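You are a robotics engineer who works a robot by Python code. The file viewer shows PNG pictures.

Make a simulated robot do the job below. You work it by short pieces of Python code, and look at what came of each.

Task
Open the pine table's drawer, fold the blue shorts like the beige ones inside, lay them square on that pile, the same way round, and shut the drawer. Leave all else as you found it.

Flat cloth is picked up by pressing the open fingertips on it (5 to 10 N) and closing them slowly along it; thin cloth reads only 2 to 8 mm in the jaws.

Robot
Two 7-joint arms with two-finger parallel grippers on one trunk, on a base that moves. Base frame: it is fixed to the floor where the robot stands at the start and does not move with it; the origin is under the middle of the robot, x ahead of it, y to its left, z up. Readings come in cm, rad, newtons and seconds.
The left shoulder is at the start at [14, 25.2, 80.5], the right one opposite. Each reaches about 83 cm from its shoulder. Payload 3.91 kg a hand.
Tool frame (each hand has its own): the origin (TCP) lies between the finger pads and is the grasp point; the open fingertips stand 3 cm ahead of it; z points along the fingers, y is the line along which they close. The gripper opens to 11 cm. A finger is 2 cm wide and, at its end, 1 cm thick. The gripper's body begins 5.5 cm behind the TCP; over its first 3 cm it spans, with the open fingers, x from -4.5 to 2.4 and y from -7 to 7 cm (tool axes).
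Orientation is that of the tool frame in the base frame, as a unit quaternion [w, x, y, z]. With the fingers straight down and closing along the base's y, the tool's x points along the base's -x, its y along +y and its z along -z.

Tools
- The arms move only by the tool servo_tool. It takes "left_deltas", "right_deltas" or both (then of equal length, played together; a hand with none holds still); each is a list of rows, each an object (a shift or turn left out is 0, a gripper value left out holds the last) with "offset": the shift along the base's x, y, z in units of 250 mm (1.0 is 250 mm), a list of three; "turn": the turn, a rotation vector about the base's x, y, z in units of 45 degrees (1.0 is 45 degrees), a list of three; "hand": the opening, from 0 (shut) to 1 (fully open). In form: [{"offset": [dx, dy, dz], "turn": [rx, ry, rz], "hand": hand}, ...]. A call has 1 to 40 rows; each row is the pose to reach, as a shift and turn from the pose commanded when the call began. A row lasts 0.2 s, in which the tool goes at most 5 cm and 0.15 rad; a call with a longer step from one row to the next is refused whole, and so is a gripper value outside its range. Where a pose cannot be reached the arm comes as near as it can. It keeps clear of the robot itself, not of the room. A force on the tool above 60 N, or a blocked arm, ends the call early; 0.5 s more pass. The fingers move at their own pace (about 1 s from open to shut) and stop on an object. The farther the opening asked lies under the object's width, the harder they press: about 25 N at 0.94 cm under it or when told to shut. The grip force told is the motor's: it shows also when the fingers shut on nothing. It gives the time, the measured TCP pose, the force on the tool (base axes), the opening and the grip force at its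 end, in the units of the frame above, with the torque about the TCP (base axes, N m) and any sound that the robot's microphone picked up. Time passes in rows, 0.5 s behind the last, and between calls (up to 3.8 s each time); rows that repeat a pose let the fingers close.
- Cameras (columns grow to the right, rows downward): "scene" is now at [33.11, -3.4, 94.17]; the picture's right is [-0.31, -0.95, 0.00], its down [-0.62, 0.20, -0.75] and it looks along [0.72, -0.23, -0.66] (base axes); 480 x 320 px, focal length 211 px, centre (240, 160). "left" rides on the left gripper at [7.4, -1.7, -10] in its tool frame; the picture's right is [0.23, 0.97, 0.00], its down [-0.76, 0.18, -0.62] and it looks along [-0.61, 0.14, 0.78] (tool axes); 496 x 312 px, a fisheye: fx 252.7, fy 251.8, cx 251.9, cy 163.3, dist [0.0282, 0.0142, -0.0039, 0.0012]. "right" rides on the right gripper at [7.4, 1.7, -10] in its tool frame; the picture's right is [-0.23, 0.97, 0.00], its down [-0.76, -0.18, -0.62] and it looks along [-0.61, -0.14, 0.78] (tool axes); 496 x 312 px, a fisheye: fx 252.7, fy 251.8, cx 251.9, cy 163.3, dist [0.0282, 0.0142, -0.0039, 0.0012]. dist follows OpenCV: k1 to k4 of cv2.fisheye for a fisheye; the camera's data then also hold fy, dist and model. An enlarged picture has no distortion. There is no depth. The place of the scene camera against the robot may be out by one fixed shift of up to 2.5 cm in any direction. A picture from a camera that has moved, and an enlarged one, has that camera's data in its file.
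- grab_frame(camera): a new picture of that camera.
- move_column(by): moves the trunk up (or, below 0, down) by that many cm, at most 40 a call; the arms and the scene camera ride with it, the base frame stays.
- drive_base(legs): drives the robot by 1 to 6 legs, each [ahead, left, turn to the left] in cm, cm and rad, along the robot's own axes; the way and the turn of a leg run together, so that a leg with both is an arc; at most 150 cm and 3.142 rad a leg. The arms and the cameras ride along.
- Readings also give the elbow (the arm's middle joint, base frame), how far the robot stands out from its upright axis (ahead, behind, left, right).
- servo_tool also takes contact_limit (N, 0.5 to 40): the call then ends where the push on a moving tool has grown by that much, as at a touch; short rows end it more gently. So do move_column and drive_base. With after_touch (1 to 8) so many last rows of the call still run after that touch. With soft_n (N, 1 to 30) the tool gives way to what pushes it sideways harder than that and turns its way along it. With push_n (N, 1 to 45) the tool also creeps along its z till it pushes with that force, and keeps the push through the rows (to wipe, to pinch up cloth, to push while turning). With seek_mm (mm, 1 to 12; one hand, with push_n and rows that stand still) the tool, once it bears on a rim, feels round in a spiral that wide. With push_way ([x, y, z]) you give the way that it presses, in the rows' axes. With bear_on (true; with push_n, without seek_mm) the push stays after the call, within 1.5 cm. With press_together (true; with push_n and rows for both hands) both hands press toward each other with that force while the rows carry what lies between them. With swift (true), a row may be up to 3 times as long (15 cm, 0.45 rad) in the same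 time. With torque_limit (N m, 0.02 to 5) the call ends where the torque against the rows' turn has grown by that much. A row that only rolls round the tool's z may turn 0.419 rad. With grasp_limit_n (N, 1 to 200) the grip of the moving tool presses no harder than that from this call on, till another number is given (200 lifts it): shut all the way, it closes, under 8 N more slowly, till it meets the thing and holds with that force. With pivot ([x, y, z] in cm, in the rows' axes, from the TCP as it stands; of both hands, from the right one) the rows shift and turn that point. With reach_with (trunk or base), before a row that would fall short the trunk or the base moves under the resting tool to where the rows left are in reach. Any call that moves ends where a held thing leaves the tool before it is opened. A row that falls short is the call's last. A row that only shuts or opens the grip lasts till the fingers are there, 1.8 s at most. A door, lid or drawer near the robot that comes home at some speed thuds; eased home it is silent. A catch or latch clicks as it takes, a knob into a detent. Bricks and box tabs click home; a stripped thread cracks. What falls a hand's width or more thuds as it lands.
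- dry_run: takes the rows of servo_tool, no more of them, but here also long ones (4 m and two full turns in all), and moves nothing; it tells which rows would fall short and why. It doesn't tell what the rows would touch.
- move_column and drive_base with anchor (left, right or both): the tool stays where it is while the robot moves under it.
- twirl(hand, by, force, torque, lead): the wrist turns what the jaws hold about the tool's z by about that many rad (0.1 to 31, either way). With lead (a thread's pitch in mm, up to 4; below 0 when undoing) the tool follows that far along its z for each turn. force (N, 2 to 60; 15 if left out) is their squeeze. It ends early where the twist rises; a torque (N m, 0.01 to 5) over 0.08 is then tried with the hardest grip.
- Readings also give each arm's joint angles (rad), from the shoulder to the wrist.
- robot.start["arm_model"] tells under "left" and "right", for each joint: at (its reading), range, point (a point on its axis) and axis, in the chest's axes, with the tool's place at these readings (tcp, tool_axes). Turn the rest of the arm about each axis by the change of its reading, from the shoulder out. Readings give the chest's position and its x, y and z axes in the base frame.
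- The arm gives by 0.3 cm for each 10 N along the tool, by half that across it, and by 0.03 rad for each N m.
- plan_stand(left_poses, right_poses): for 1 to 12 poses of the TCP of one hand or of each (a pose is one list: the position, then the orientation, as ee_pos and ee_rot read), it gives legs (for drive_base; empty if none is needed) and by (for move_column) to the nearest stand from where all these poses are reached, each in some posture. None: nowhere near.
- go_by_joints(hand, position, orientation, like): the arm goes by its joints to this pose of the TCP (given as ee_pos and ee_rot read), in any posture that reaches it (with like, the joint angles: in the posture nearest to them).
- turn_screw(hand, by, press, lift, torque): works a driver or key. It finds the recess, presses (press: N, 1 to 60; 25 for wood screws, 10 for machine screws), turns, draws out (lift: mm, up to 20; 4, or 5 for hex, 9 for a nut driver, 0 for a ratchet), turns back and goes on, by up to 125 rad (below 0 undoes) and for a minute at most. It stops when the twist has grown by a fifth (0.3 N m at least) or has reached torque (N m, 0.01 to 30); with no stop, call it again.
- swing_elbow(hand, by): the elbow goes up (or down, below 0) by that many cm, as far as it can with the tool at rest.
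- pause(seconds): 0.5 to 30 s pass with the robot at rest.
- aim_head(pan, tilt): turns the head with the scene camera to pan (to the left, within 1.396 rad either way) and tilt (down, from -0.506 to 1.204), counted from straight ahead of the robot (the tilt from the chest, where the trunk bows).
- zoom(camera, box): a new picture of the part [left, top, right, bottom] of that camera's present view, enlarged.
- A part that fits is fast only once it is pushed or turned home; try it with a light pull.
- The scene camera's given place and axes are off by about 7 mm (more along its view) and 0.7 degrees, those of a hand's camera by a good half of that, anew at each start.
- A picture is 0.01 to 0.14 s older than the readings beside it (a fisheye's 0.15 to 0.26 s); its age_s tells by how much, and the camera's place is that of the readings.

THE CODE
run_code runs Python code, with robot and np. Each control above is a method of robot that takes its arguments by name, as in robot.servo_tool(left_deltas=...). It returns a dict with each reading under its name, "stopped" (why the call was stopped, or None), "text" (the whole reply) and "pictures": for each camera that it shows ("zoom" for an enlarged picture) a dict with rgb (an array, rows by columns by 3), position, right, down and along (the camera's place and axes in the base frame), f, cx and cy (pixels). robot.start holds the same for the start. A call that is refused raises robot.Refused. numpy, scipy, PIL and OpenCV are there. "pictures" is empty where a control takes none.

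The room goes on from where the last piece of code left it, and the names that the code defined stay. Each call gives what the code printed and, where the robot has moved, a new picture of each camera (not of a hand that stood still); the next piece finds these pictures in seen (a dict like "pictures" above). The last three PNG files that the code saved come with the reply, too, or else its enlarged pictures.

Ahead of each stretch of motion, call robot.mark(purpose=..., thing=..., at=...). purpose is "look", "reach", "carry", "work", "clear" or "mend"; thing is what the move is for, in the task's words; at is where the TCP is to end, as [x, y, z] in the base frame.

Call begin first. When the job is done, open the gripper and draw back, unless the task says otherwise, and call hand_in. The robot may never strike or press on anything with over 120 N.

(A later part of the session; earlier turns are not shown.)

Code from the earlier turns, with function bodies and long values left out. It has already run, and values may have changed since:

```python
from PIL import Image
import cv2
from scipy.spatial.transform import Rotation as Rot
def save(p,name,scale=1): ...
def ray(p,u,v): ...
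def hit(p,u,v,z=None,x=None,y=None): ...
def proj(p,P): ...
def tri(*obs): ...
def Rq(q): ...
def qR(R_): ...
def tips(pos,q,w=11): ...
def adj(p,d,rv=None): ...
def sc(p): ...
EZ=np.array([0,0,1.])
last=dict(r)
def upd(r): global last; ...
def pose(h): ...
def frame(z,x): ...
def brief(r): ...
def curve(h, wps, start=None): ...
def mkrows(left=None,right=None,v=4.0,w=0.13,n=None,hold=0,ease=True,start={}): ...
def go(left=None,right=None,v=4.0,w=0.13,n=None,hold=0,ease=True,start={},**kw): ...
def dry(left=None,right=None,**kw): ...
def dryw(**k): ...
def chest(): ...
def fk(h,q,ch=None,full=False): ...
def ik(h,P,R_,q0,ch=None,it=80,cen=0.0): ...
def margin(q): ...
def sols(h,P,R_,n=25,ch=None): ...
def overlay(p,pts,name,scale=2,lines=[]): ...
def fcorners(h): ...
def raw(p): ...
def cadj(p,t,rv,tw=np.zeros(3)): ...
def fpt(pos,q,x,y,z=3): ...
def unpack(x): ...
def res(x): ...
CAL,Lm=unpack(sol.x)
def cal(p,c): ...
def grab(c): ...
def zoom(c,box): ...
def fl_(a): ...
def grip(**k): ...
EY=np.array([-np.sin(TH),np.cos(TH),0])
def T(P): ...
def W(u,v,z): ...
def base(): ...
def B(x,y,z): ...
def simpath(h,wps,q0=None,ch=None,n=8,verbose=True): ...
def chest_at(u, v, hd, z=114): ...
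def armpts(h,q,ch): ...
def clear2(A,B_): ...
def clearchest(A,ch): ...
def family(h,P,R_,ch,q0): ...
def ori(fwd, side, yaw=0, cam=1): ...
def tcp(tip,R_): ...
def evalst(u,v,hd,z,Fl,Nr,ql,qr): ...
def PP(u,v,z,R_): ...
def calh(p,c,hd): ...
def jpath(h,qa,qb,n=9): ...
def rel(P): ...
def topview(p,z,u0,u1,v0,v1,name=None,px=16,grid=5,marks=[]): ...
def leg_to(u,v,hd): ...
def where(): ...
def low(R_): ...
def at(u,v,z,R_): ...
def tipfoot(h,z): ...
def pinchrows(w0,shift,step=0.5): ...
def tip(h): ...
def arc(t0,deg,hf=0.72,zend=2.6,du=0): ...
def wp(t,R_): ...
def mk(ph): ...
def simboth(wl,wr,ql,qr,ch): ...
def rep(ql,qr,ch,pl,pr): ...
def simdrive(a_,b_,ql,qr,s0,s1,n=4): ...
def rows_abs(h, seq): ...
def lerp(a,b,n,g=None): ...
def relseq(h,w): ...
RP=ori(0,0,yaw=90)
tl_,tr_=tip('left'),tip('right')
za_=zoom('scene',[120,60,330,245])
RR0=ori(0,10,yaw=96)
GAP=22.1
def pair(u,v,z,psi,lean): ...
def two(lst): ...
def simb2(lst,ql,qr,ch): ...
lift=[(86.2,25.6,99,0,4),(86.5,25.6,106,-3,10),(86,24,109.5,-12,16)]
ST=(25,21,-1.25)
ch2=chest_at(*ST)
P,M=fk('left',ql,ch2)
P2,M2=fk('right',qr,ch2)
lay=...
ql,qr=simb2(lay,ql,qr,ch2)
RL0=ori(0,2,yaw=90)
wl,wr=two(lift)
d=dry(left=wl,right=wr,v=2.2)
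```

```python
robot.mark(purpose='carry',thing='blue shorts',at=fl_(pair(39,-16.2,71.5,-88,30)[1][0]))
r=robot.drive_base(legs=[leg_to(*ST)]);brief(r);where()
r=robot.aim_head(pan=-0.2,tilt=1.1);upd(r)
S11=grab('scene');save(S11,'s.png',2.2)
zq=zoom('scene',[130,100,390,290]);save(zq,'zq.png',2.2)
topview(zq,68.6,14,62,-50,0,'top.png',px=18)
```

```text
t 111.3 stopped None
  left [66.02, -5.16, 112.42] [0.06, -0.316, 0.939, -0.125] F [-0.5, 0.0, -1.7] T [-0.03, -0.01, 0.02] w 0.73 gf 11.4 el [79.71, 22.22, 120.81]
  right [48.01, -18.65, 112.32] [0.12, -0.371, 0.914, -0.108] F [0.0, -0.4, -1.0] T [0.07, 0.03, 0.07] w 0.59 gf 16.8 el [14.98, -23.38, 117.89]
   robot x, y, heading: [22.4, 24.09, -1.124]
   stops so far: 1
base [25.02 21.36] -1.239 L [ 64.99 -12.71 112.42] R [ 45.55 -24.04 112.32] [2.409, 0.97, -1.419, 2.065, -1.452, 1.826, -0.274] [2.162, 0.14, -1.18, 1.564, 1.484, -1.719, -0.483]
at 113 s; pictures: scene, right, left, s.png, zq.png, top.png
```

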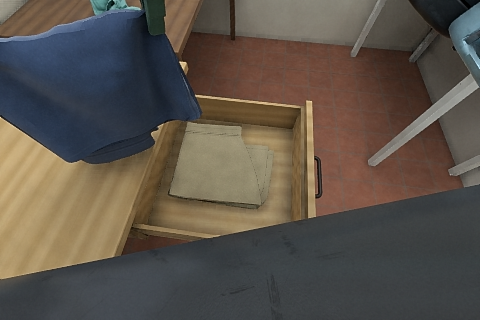

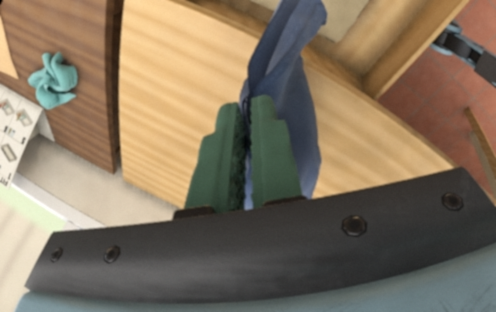

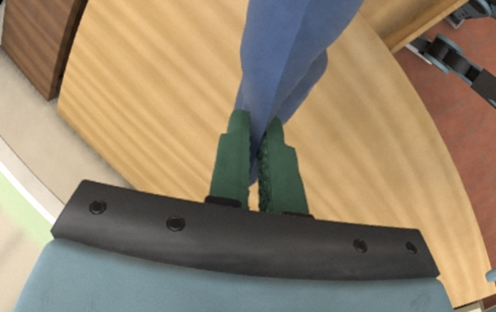

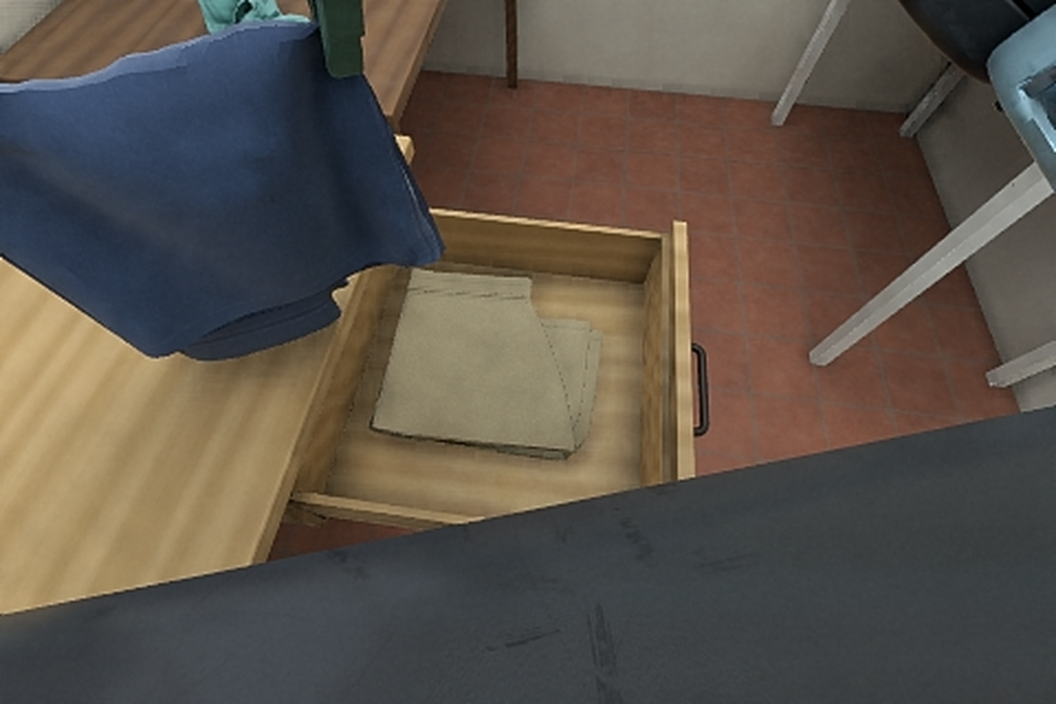

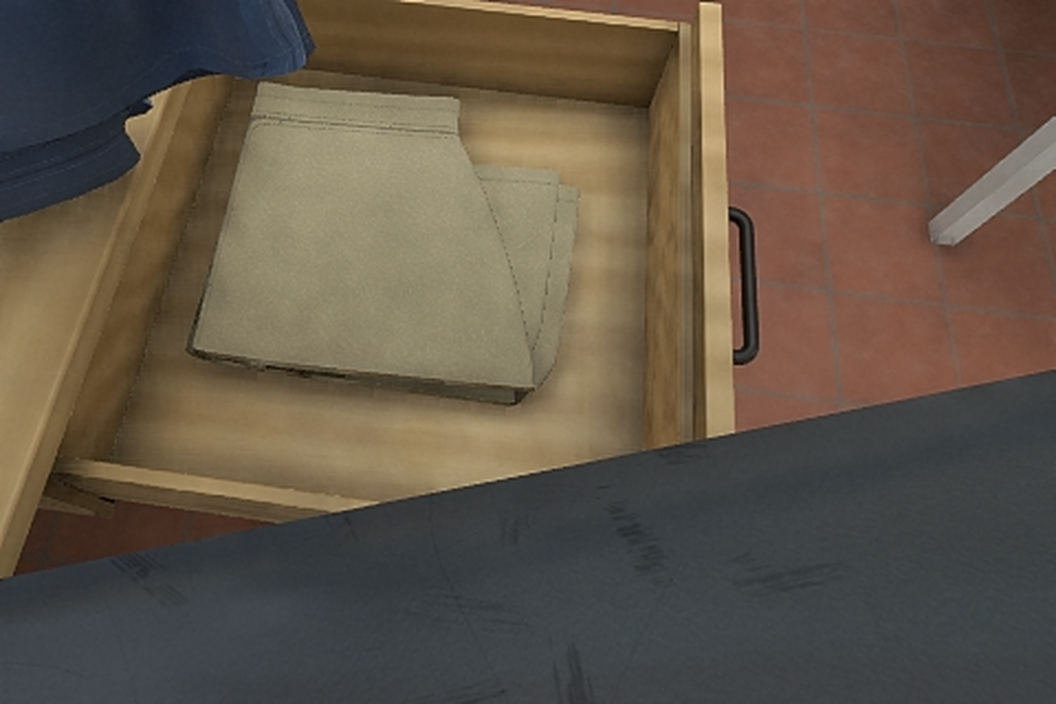

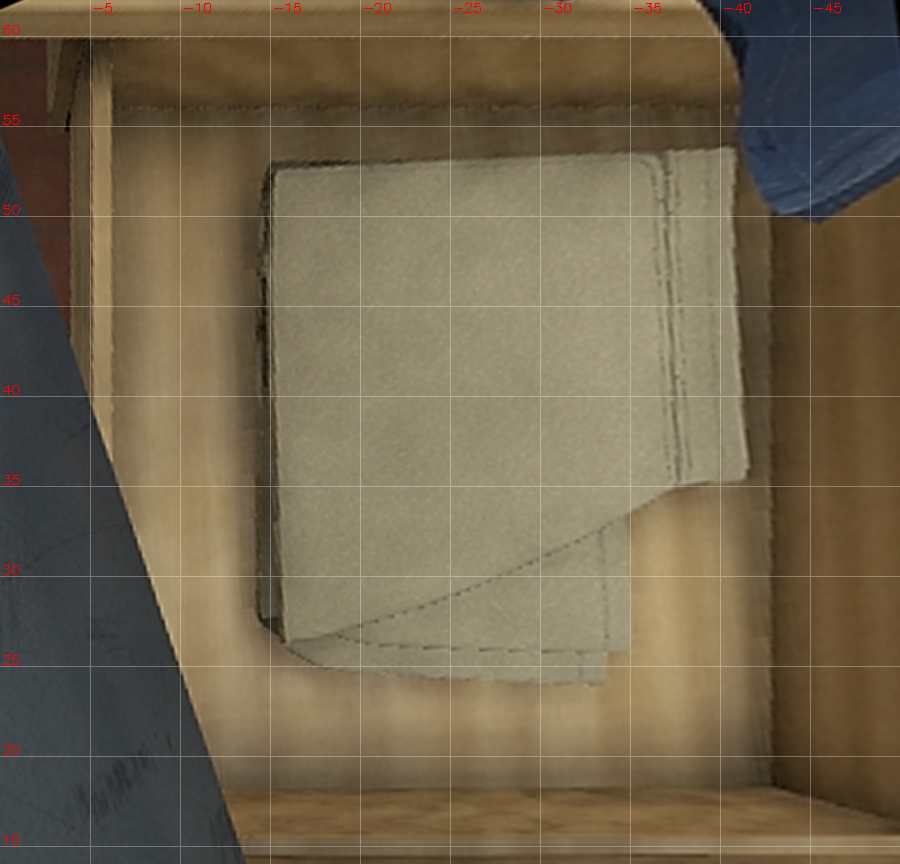

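```python
p,R_=pose('right');w=last['right_grip_width']
def cal2(p):
    # the same picture, with the fixed shift left in base axes
    hd=last['robot x, y, heading'][2];tw=CAL['s'][2]
    return adj(p,tw-Rot.from_rotvec([0,0,hd]).apply(tw))
cs=[p+R_.apply([x,sg*(w/2+1),3]) for x in (-1,1) for sg in (1,-1)]
print('rotating',[proj(S11,c)*2.2 for c in cs]);print('fixed',[proj(cal2(S11),c)*2.2 for c in cs])
zf=zoom('scene',[120,0,195,50]);overlay(zf,cs,'zf.png');overlay(cal2(zf),cs,'zf2.png')
R11=grab('right');L11=grab('left')
print('table edge by hand cams',T(hit(R11,365,97,z=82.1)),T(hit(L11,391,54,z=82.1)))
print('drawer left wall at the table edge',T(hit(R11,372,95,z=76.6)),T(hit(L11,392,50,z=76.6)),'scene',T(hit(zq,55/2.2,465/2.2,z=76.6)))
topview(R11,76.6,30,62,-30,8,'top.png',px=20)
```

```text
rotating [array([307.88,  92.88]), array([290.52,  57.47]), array([342.07,  86.73]), array([324.73,  52.31])]
fixed [array([325.5,  77.3]), array([308.35,  42.96]), array([358.4,  71.7]), array([341.29,  38.29])]
table edge by hand cams [54.93 -6.85 82.1 ] [55.34 -4.19 82.1 ]
drawer left wall at the table edge [56.28 -3.32 76.6 ] [54.4  -3.06 76.6 ] scene [55.66 -4.66 76.6 ]
at 113 s; pictures: zf.png, zf2.png, top.png
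```

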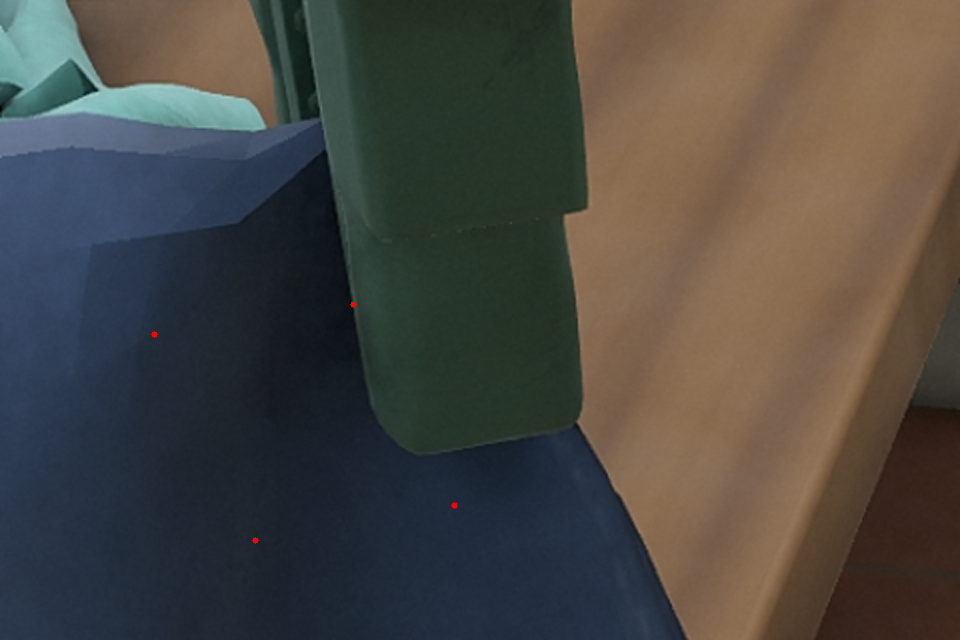

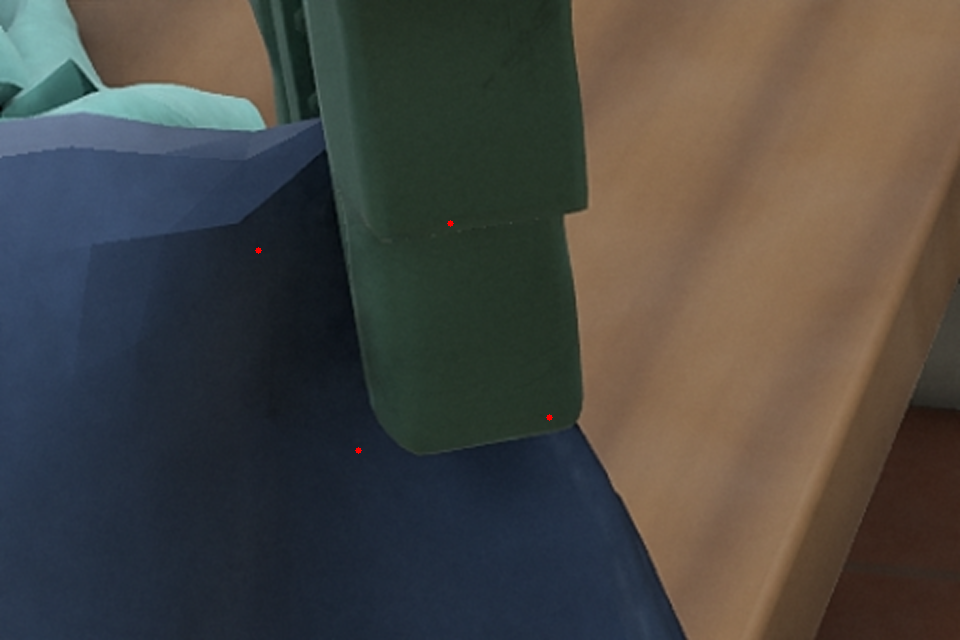

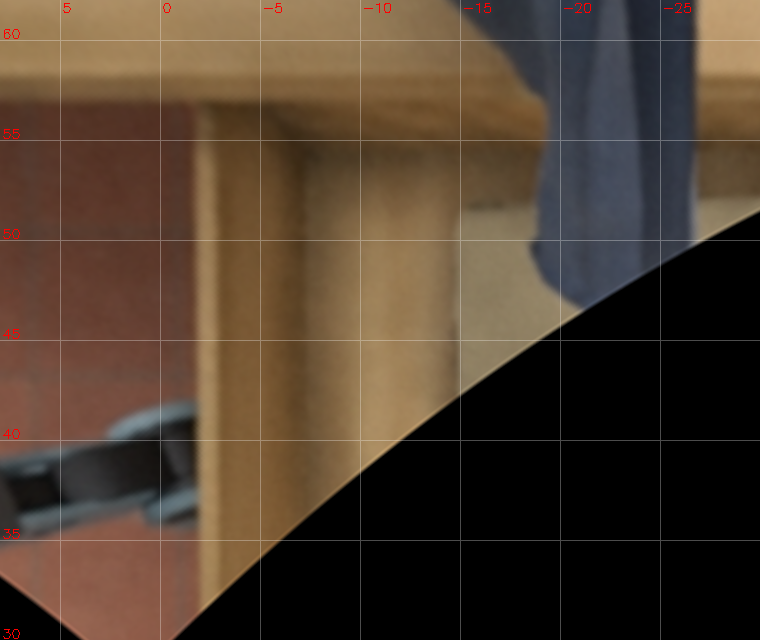

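```python
def cal(p,c):
    return cadj(p,*CAL[c])
zq2=cal2(zq)
print('pile by scene',[T(hit(zq2,u/2.2,v/2.2,z=68.7)) for u,v in ((193,350),(534,389),(259,82),(460,98),(580,187))])
print('pile back-left by right cam',T(hit(R11,*proj(R11,W(51.6,-14.9,76.6)),z=68.8)))
RL0=ori(0,10,yaw=90)
PS=-88.5
go1=[(45,-34,108,-76,20),(38.5,-45,105,-86,26),(37.8,-47,99,PS,28),(37.8,-46.5,91.5,PS,30)]
rest=[(38.5,-36,88,PS,30),(39,-27,82,PS,30),(39.1,-20,75.5,PS,30),(39.1,-15.8,71.6,PS,30)]
wl,wr=two(go1+rest);d=dry(left=wl,right=wr)
if 'every row' in d['text']:
    wl,wr=two(go1)
    r=go(left=wl,right=wr,v=2.6,w=0.09);where()
    save(grab('scene'),'s.png',2.2);save(grab('right'),'r.png',2)
```

```text
pile by scene [array([ 52.92, -13.59,  68.7 ]), array([ 26.82, -14.17,  68.7 ]), array([ 54.32, -39.15,  68.7 ]), array([ 35.86, -39.96,  68.7 ]), array([ 24.49, -32.15,  68.7 ])]
pile back-left by right cam [ 54.17 -12.99  68.8 ]
24 rows: every row is in reach
t 117.7 stopped None
  left [53.11, -38.94, 94.07] [0.102, -0.09, 0.958, -0.251] F [-0.6, 0.3, -2.2] T [-0.05, -0.01, 0.03] w 0.72 gf 11.5 el [60.8, -1.88, 112.82]
  right [31.28, -42.04, 94.03] [0.088, -0.14, 0.952, -0.258] F [0.2, -0.2, -0.9] T [0.09, 0.04, 0.06] w 0.58 gf 16.6 el [-2.91, -25.19, 107.09]
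   left joints allow a turn about the tool's z of: [2.269, -4.014]
   right joints allow a turn about the tool's z of: [4.538, -2.793]
   robot x, y, heading: [22.4, 24.09, -1.124]
   stops so far: 1
base [25.02 21.36] -1.239 L [ 48.28 -44.79  94.07] R [ 26.24 -45.36  94.03] [2.054, 0.038, -1.679, 0.993, -1.991, 1.201, -0.764] [1.808, 0.686, -1.316, 1.682, 0.951, -1.36, -0.435]
at 118 s; pictures: scene, right, left, s.png, r.png
```

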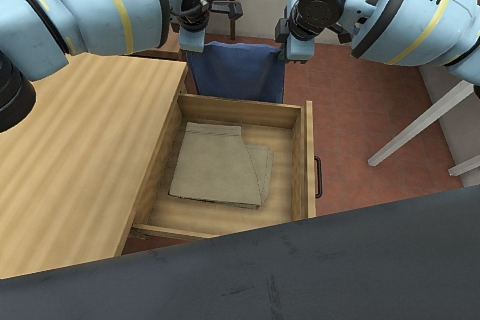

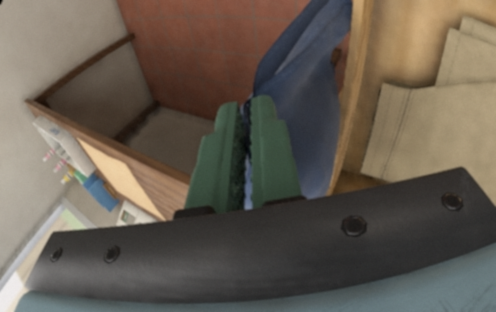

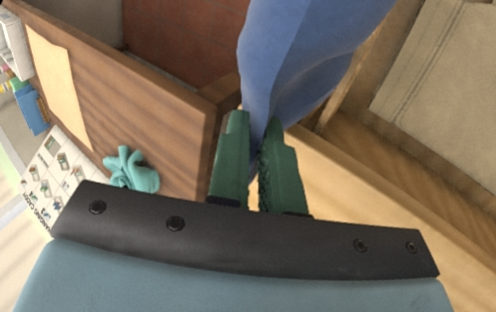

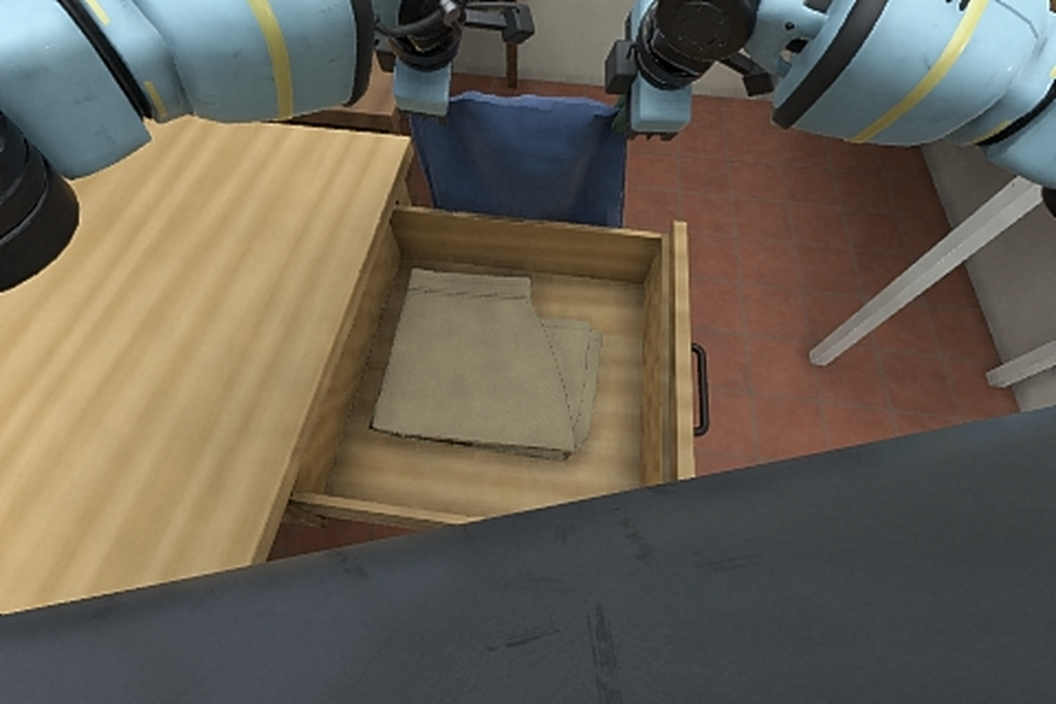

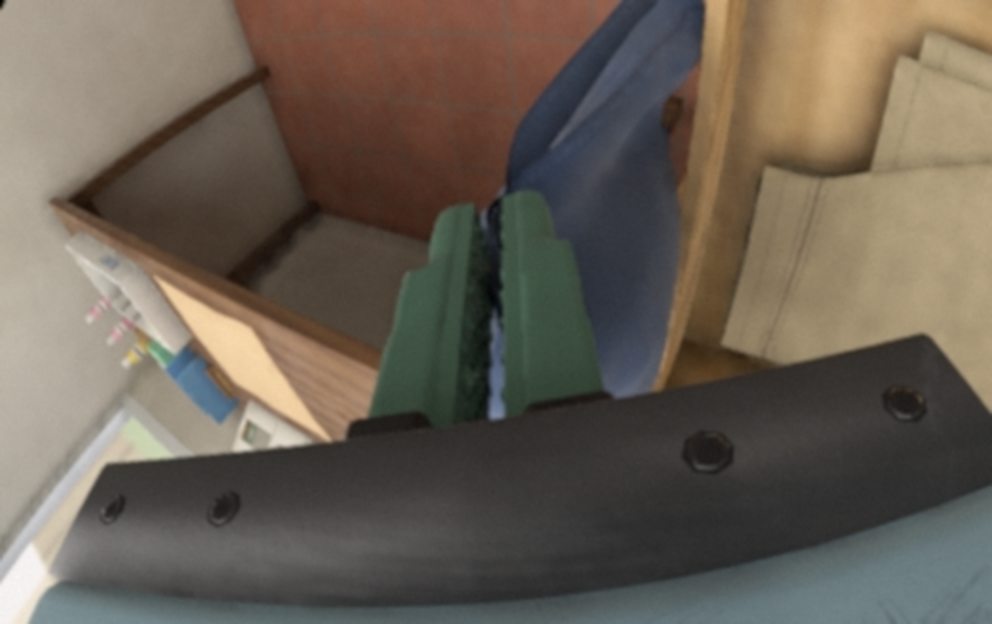

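```python
Sx=grab('scene')
print('cloth edges',T(hit(Sx,436/2.2,208/2.2,y=W(50,-45.5,0)[1])),T(hit(Sx,621/2.2,227/2.2,y=W(25,-46.5,0)[1])))
wl,wr=two([(38.7,-36,88,PS,30),(39.1,-25.5,80.5,PS,30)])
r=go(left=wl,right=wr,v=1.8);where()
save(grab('scene'),'s.png',2.2);save(grab('right'),'r.png',2);save(grab('left'),'l.png',2)
```

```text
cloth edges [ 50.91 -45.61  75.42] [ 23.65 -46.34  74.84]
t 122.3 stopped None
  left [51.99, -17.88, 83.05] [0.103, -0.09, 0.958, -0.252] F [-0.4, 0.0, -1.4] T [-0.07, -0.01, 0.0] w 0.72 gf 11.6 el [72.41, 6.59, 108.41]
  right [30.03, -21.02, 83.11] [0.09, -0.138, 0.953, -0.255] F [0.5, -0.6, -0.4] T [0.08, 0.03, 0.05] w 0.58 gf 16.3 el [-3.48, -22.89, 99.69]
   left joints allow a turn about the tool's z of: [3.316, -3.665]
   right joints allow a turn about the tool's z of: [4.189, -4.014]
   robot x, y, heading: [22.4, 24.09, -1.124]
   stops so far: 1
base [25.02 21.36] -1.239 L [ 49.59 -23.74  83.05] R [ 27.42 -24.33  83.11] [1.93, 0.468, -1.869, 1.974, -2.382, 1.347, -0.126] [1.553, 0.672, -1.531, 2.253, 0.552, -1.576, 0.14]
at 123 s; pictures: scene, right, left, s.png, r.png, l.png
```

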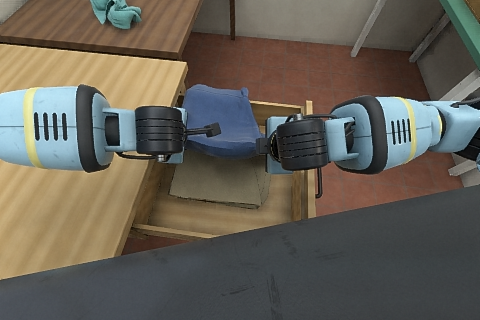

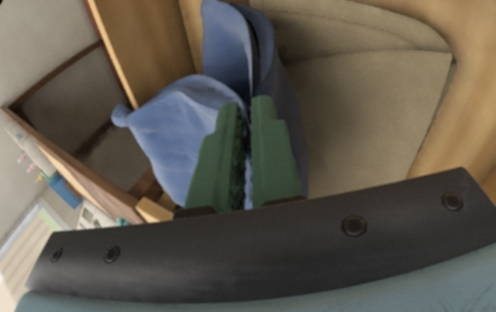

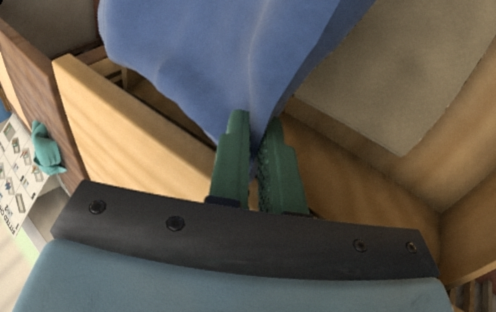

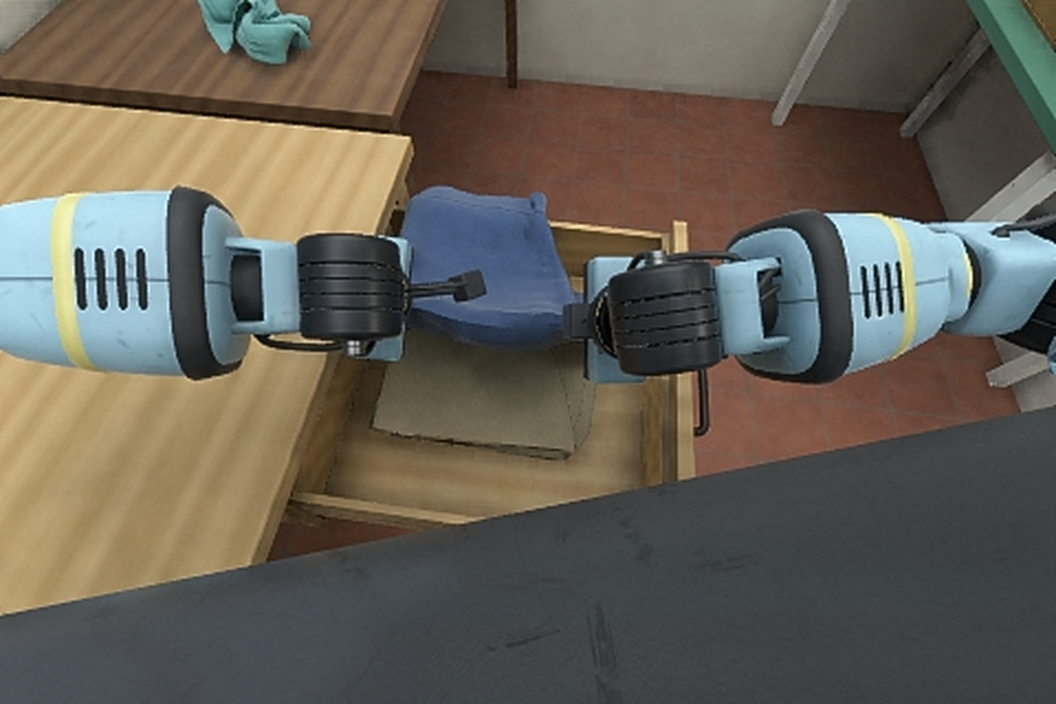

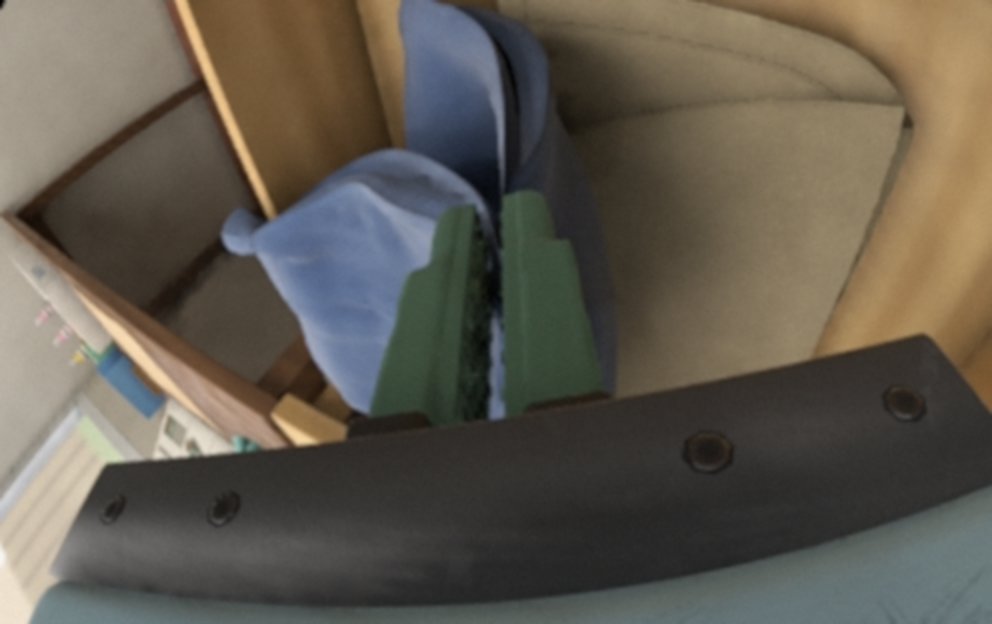

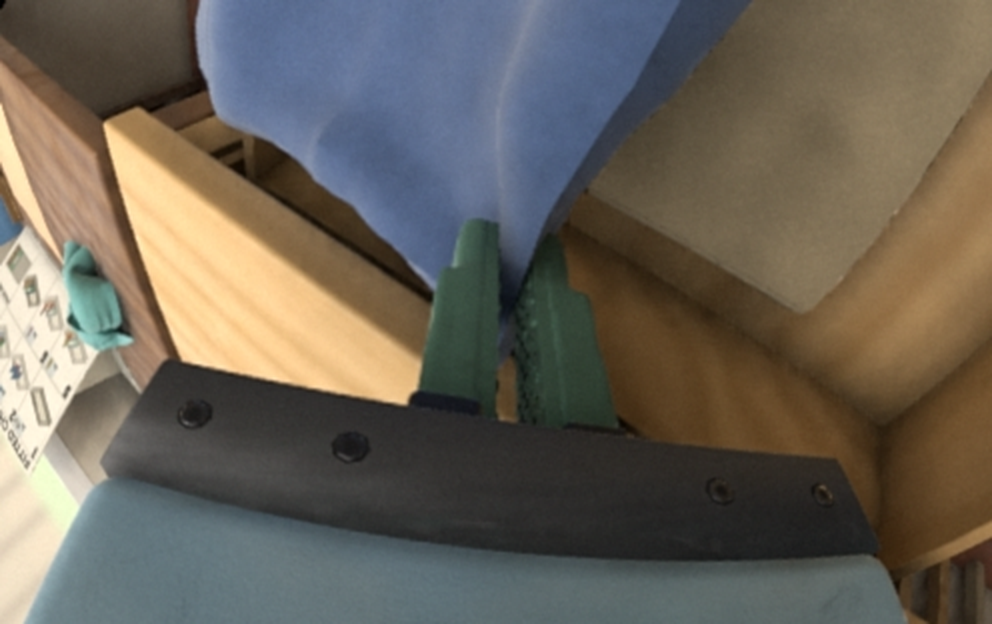

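```python
R12=grab('right');L12=grab('left');S12=grab('scene')
for z in (68.3,68.8,69.3):
    print(z,'front-left',T(hit(R12,452,54,z=z)),'back-left',T(hit(L12,403,157,z=z)),'back edge',T(hit(L12,300,95,z=z)),'hem corner blue',T(hit(R12,203,0,z=z)))
print(tri((R12,452,54),(zq2,534/2.2,389/2.2))[1],T(tri((R12,452,54),(zq2,534/2.2,389/2.2))[0]),T(tri((L12,403,157),(zq2,193/2.2,350/2.2))[0]))
print(tip('left'),tip('right'))
zz=zoom('scene',[165,75,290,175]);save(zz,'zz.png',2.2)
```

```text
68.3 front-left [ 26.85 -14.52  68.3 ] back-left [ 53.34 -13.58  68.3 ] back edge [ 53.78 -25.95  68.3 ] hem corner blue [ 25.12 -37.46  68.3 ]
68.8 front-left [ 26.68 -14.65  68.8 ] back-left [ 53.06 -13.75  68.8 ] back edge [ 53.49 -25.84  68.8 ] hem corner blue [ 24.99 -37.04  68.8 ]
69.3 front-left [ 26.51 -14.78  69.3 ] back-left [ 52.78 -13.92  69.3 ] back edge [ 53.2  -25.74  69.3 ] hem corner blue [ 24.86 -36.62  69.3 ]
[0.09, 0.09] [ 26.85 -14.41  68.08] [ 53.07 -13.66  68.58]
[ 50.15 -25.2   80.49] [ 27.98 -25.79  80.55]
at 124 s; pictures: zz.png
```

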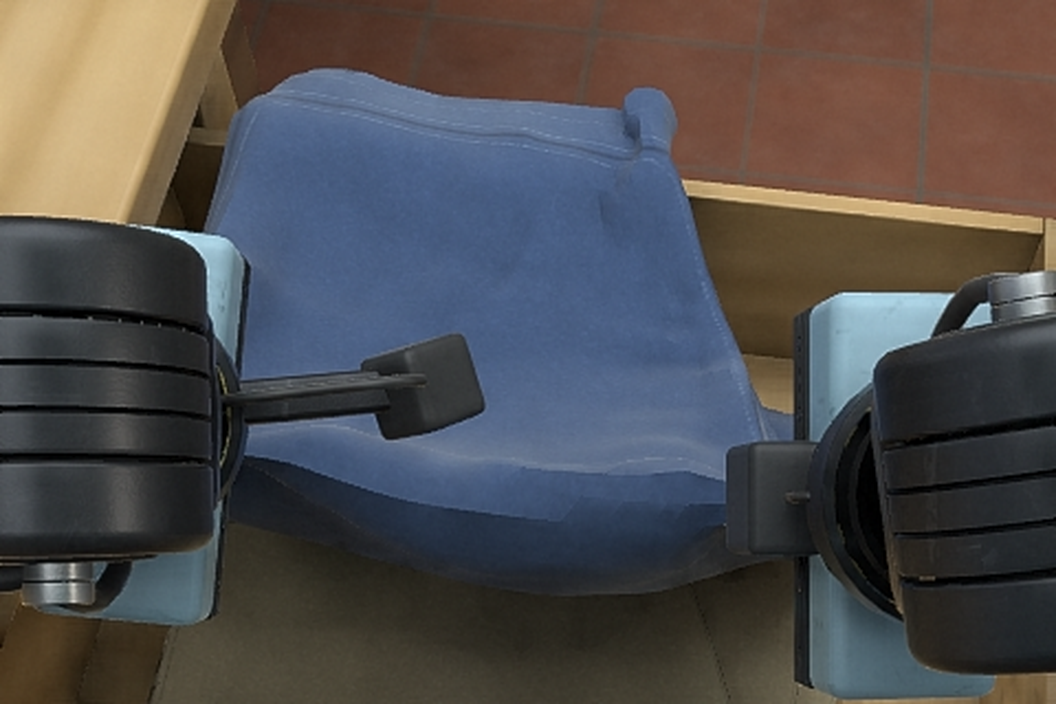

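```python
GAP=22.3
wl,wr=two([(38.9,-19.8,75.0,PS,30),(38.8,-16.1,71.1,PS,30)])
d=dry(left=wl,right=wr,v=1.5)
robot.mark(purpose='carry',thing='blue shorts',at=fl_(wr[-1][0]))
r=go(left=wl,right=wr,v=1.5);where()
zz=zoom('scene',[140,85,320,235]);save(zz,'zz.png',2.2)
save(grab('right'),'r.png',2);save(grab('left'),'l.png',2)
```

```text
11 rows: every row is in reach
t 126.3 stopped None
  left [50.66, -8.56, 73.74] [0.1, -0.09, 0.958, -0.254] F [-0.3, -0.3, -0.6] T [-0.1, -0.05, 0.0] w 0.73 gf 11.6 el [72.9, 9.69, 101.99]
  right [28.61, -11.68, 73.68] [0.09, -0.143, 0.952, -0.256] F [0.4, -1.0, -0.1] T [0.03, 0.03, 0.04] w 0.58 gf 17.3 el [-2.2, -18.98, 92.81]
   left joints allow a turn about the tool's z of: [3.665, -3.316]
   right joints allow a turn about the tool's z of: [4.014, -4.189]
   robot x, y, heading: [22.4, 24.09, -1.124]
   stops so far: 1
base [25.02 21.36] -1.239 L [ 49.34 -14.33  73.74] R [ 27.08 -14.89  73.68] [1.724, 0.522, -2.035, 2.114, -2.717, 1.388, 0.089] [1.319, 0.569, -1.742, 2.248, 0.194, -1.62, 0.314]
at 126 s; pictures: scene, right, left, zz.png, r.png, l.png
```

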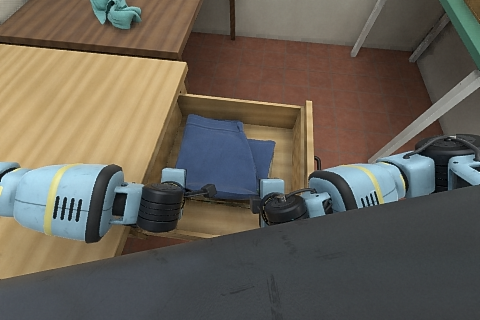

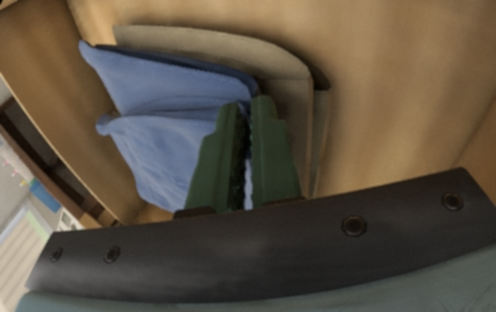

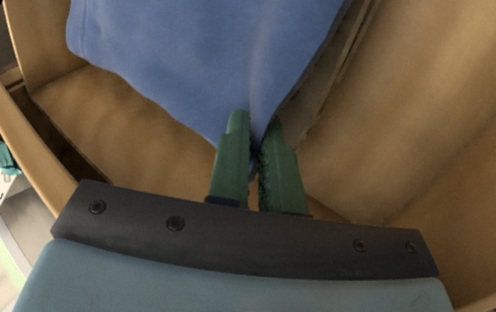

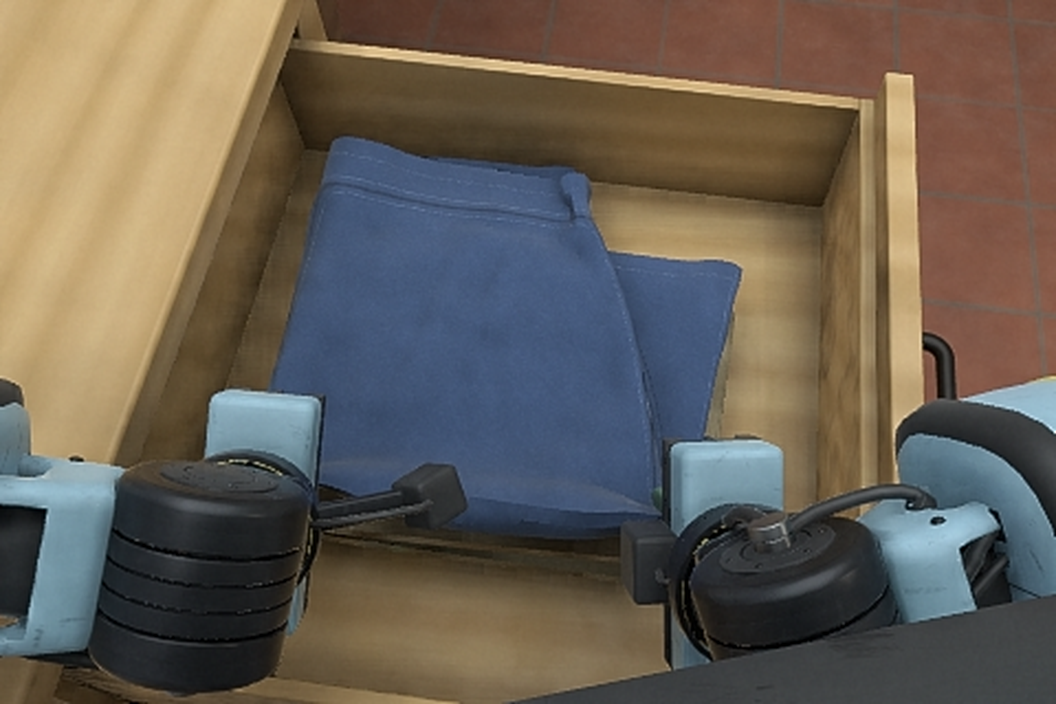

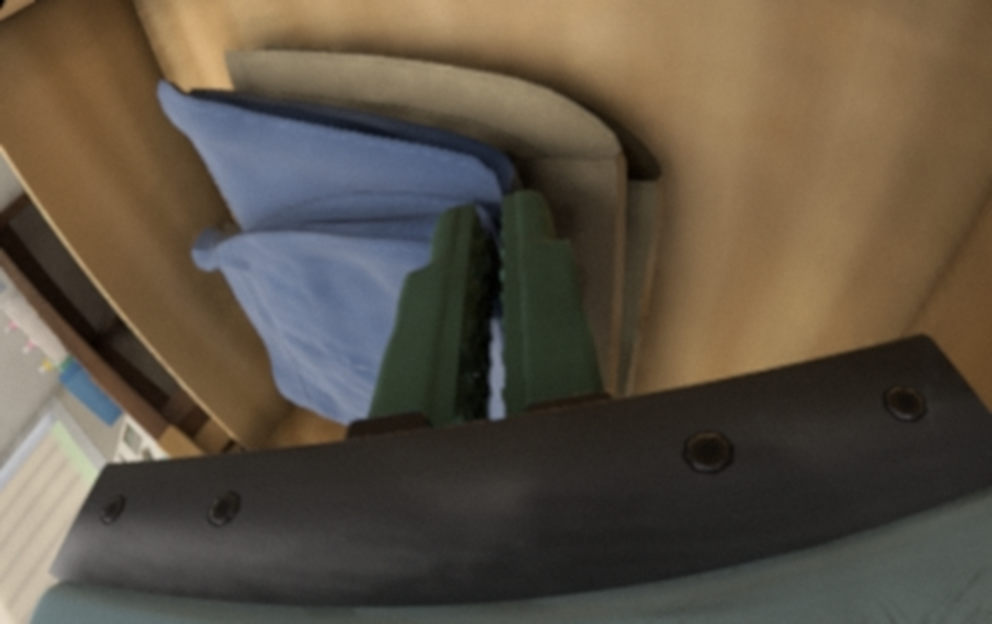

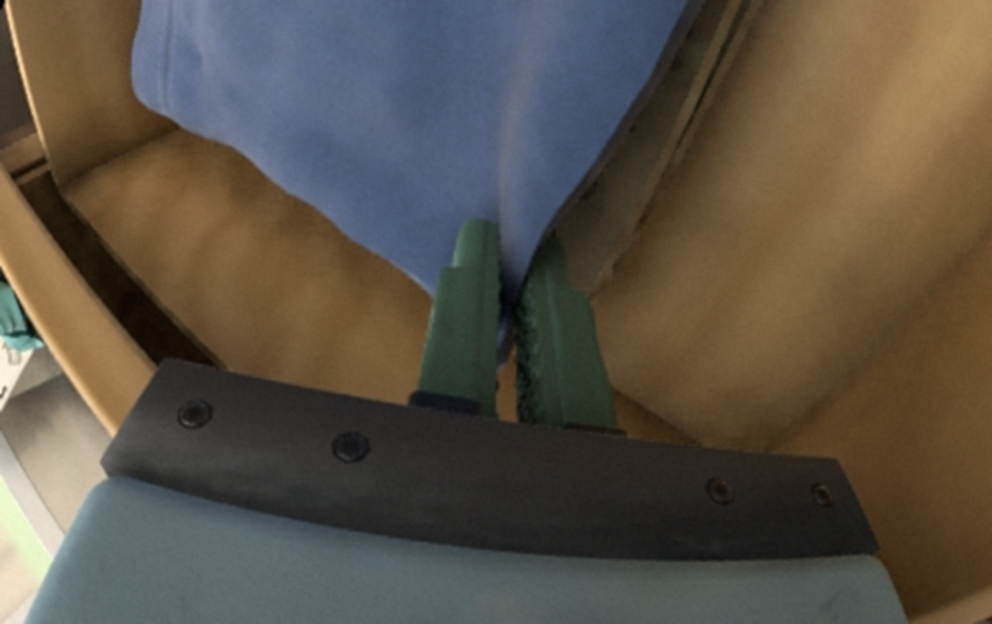

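```python
outline=[(52.95,-13.6),(54.3,-39.1),(35.9,-39.95),(35.7,-36.0),(33.8,-33.2),(26.2,-33.5),(24.5,-32.1),(25.0,-17),(26.8,-14.2),(52.95,-13.6)]
def cmp(p,z,name,px=20):
    im=topview(p,z,18,60,-46,-6,None,px=px,grid=5)
    pts=np.array([((-6-v)*px,(60-u)*px) for u,v in outline],np.int32);cv2.polylines(im,[pts],False,(255,255,0),1)
    Image.fromarray(im).save(name)
cmp(zz,70.0,'top.png')
P,e=tri((zz,742/2.2,266/2.2),(grab('right'),80,41));print('hem corner',T(P),e)
P,e=tri((zz,580/2.2,174/2.2),(grab('right'),98,124));print('waist corner',T(P),e)
P,e=tri((zz,335/2.2,140/2.2),(grab('left'),68,47));print('waist back',T(P),e)
```

```text
hem corner [ 24.38 -34.85  69.61] [0.1, 0.1]
waist corner [ 36.14 -40.5   70.3 ] [0.01, 0.01]
waist back [ 53.61 -40.38  71.14] [0.02, 0.02]
at 126 s; pictures: top.png
```

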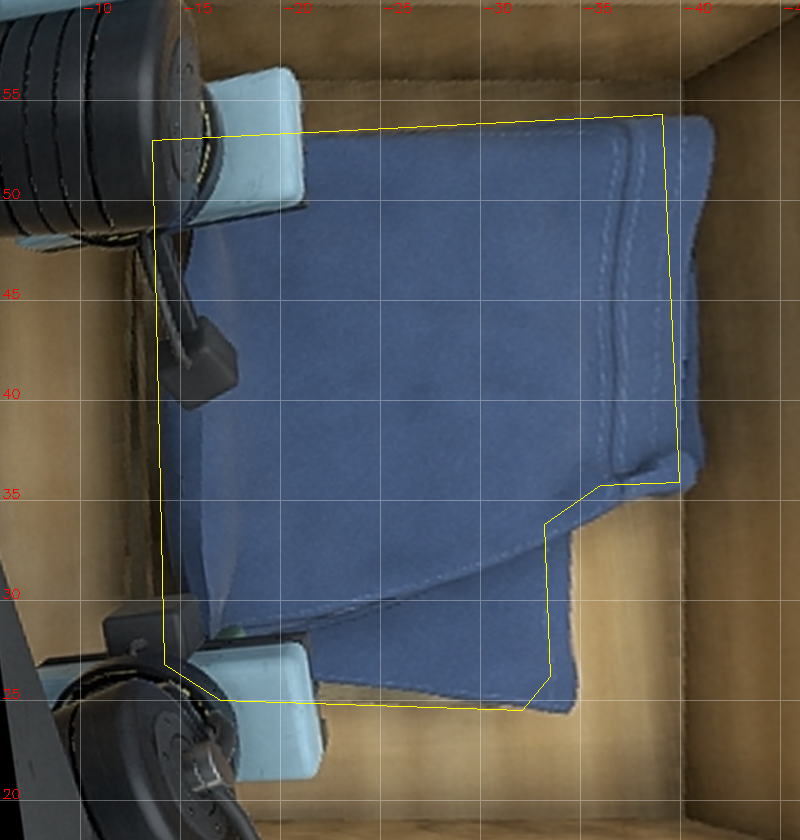

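```python
print(tip('left'),tip('right'),last['time'])
a=pair(38.7,-14.7,70.9,PS,24);b=pair(38.7,-14.6,71.1,PS,24);c=pair(38.7,-13.2,75.5,PS,22)
robot.mark(purpose='carry',thing='blue shorts',at=fl_(a[1][0]))
r=go(left=[a[0]],right=[a[1]],n=4)
endL=wp((52,-8,97),ori(0,-10));endR=wp((15,-20,90),ori(15,-10))
midL=wp((48.5,-12,86),pair(38.7,-12,86,PS,16)[0][1]);midR=wp((25,-14,84),pair(38.7,-12,86,PS,16)[1][1])
sl_=lerp(a[0],b[0],3,0.24)+lerp(b[0],c[0],4,0.26)+lerp(c[0],midL,3,0.26)+lerp(midL,endL,4,0.26)
sr_=lerp(a[1],b[1],3,0.24)+lerp(b[1],c[1],4,0.26)+lerp(c[1],midR,3,0.26)+lerp(midR,endR,4,0.26)
rows=dict(left_deltas=rows_abs('left',sl_),right_deltas=rows_abs('right',sr_))
d=robot.dry_run(**rows);print(d['text']);print(tip('left'),tip('right'))
```

```text
[ 49.89 -15.8   71.19] [ 27.65 -16.35  71.12] 126.3
t 127.3 stopped None
  left [50.55, -7.46, 73.55] [0.101, -0.089, 0.971, -0.197] F [-0.2, -0.5, -0.5] T [-0.14, -0.03, -0.02] w 0.73 gf 11.6 el [72.9, 9.41, 102.51]
  right [28.44, -10.59, 73.62] [0.087, -0.136, 0.965, -0.204] F [0.4, -1.1, -0.1] T [0.01, 0.01, 0.04] w 0.58 gf 16.7 el [-2.38, -19.0, 92.8]
   left joints allow a turn about the tool's z of: [3.491, -3.491]
   right joints allow a turn about the tool's z of: [4.014, -4.189]
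   robot x, y, heading: [22.4, 24.09, -1.124]
   stops so far: 1
right hand would fall short: row 10, 11, 12, 13, 14 (row 10: joint 4 at its end (1 is at the shoulder); short by 2.1 cm and 0.017 rad; the last pose is in reach with the trunk moved by 5.0 cm; with reach_with the robot looks for a place from which the rows are in reach)
[ 49.92 -14.39  70.84] [ 27.57 -14.97  70.92]
at 127 s; pictures: scene, right, left
```

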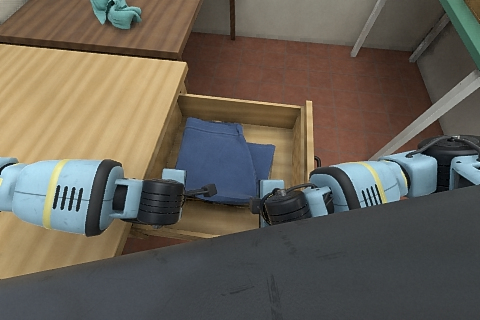

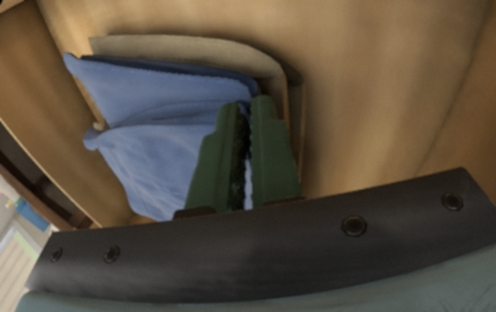

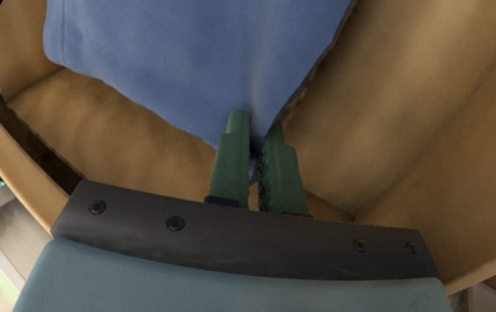

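```python
print(tip('left'),tip('right'),last['time'],last['left_grip_width'],last['right_grip_width'])
aL,aR=pose('left'),pose('right')
c=pair(38.7,-13.4,75.8,PS,20)
midL=wp((48.5,-13,86),pair(38.7,-12,86,PS,14)[0][1]);endL=wp((56,-9,96),ori(5,-5))
midR=wp((25,-20,84),ori(12,-8));endR=wp((12,-29,87),ori(22,-4))
sl_=lerp(aL,b[0],3,0.24)+lerp(b[0],c[0],4,0.26)+lerp(c[0],midL,4,0.26)+lerp(midL,endL,5,0.26)
sr_=lerp(aR,b[1],3,0.24)+lerp(b[1],c[1],4,0.26)+lerp(c[1],midR,4,0.26)+lerp(midR,endR,5,0.26)
rows=dict(left_deltas=rows_abs('left',sl_),right_deltas=rows_abs('right',sr_))
d=robot.dry_run(**rows);print(d['text'])
if 'every row' in d['text']:
    robot.mark(purpose='clear',thing='blue shorts',at=fl_(endR[0]))
    r=robot.servo_tool(**rows);brief(r);where()
    zz=zoom('scene',[140,85,320,235]);save(zz,'zz.png',2.2);cmp(zz,70.0,'top.png')
    save(grab('right'),'r.png',2)
```

```text
[ 49.92 -14.39  70.84] [ 27.57 -14.97  70.92] 127.3 0.73 0.58
every row is in reach
t 131.1 stopped None
  left [56.38, -2.26, 98.95] [0.045, -0.059, 0.996, -0.042] F [-0.1, 0.3, -0.2] T [-0.04, -0.02, 0.0] w 2.93 gf 0.2 el [79.19, 17.9, 117.1]
  right [14.05, -27.39, 89.79] [0.195, -0.065, 0.978, -0.026] F [0.4, -0.3, 0.1] T [0.06, 0.06, 0.03] w 2.98 gf 0.0 el [-21.79, -15.19, 107.9]
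   left joints allow a turn about the tool's z of: [2.443, -3.316]
   right joints allow a turn about the tool's z of: [3.316, -2.443]
   robot x, y, heading: [22.4, 24.09, -1.124]
   stops so far: 1
base [25.02 21.36] -1.239 L [55.75 -8.73 98.95] R [ 10.81 -28.82  89.79] [2.218, 0.867, -1.585, 2.334, -1.527, 1.618, -0.435] [1.435, 1.316, -1.08, 2.185, 1.484, -1.183, -0.445]
at 131 s; pictures: scene, right, left, zz.png, top.png, r.png
```

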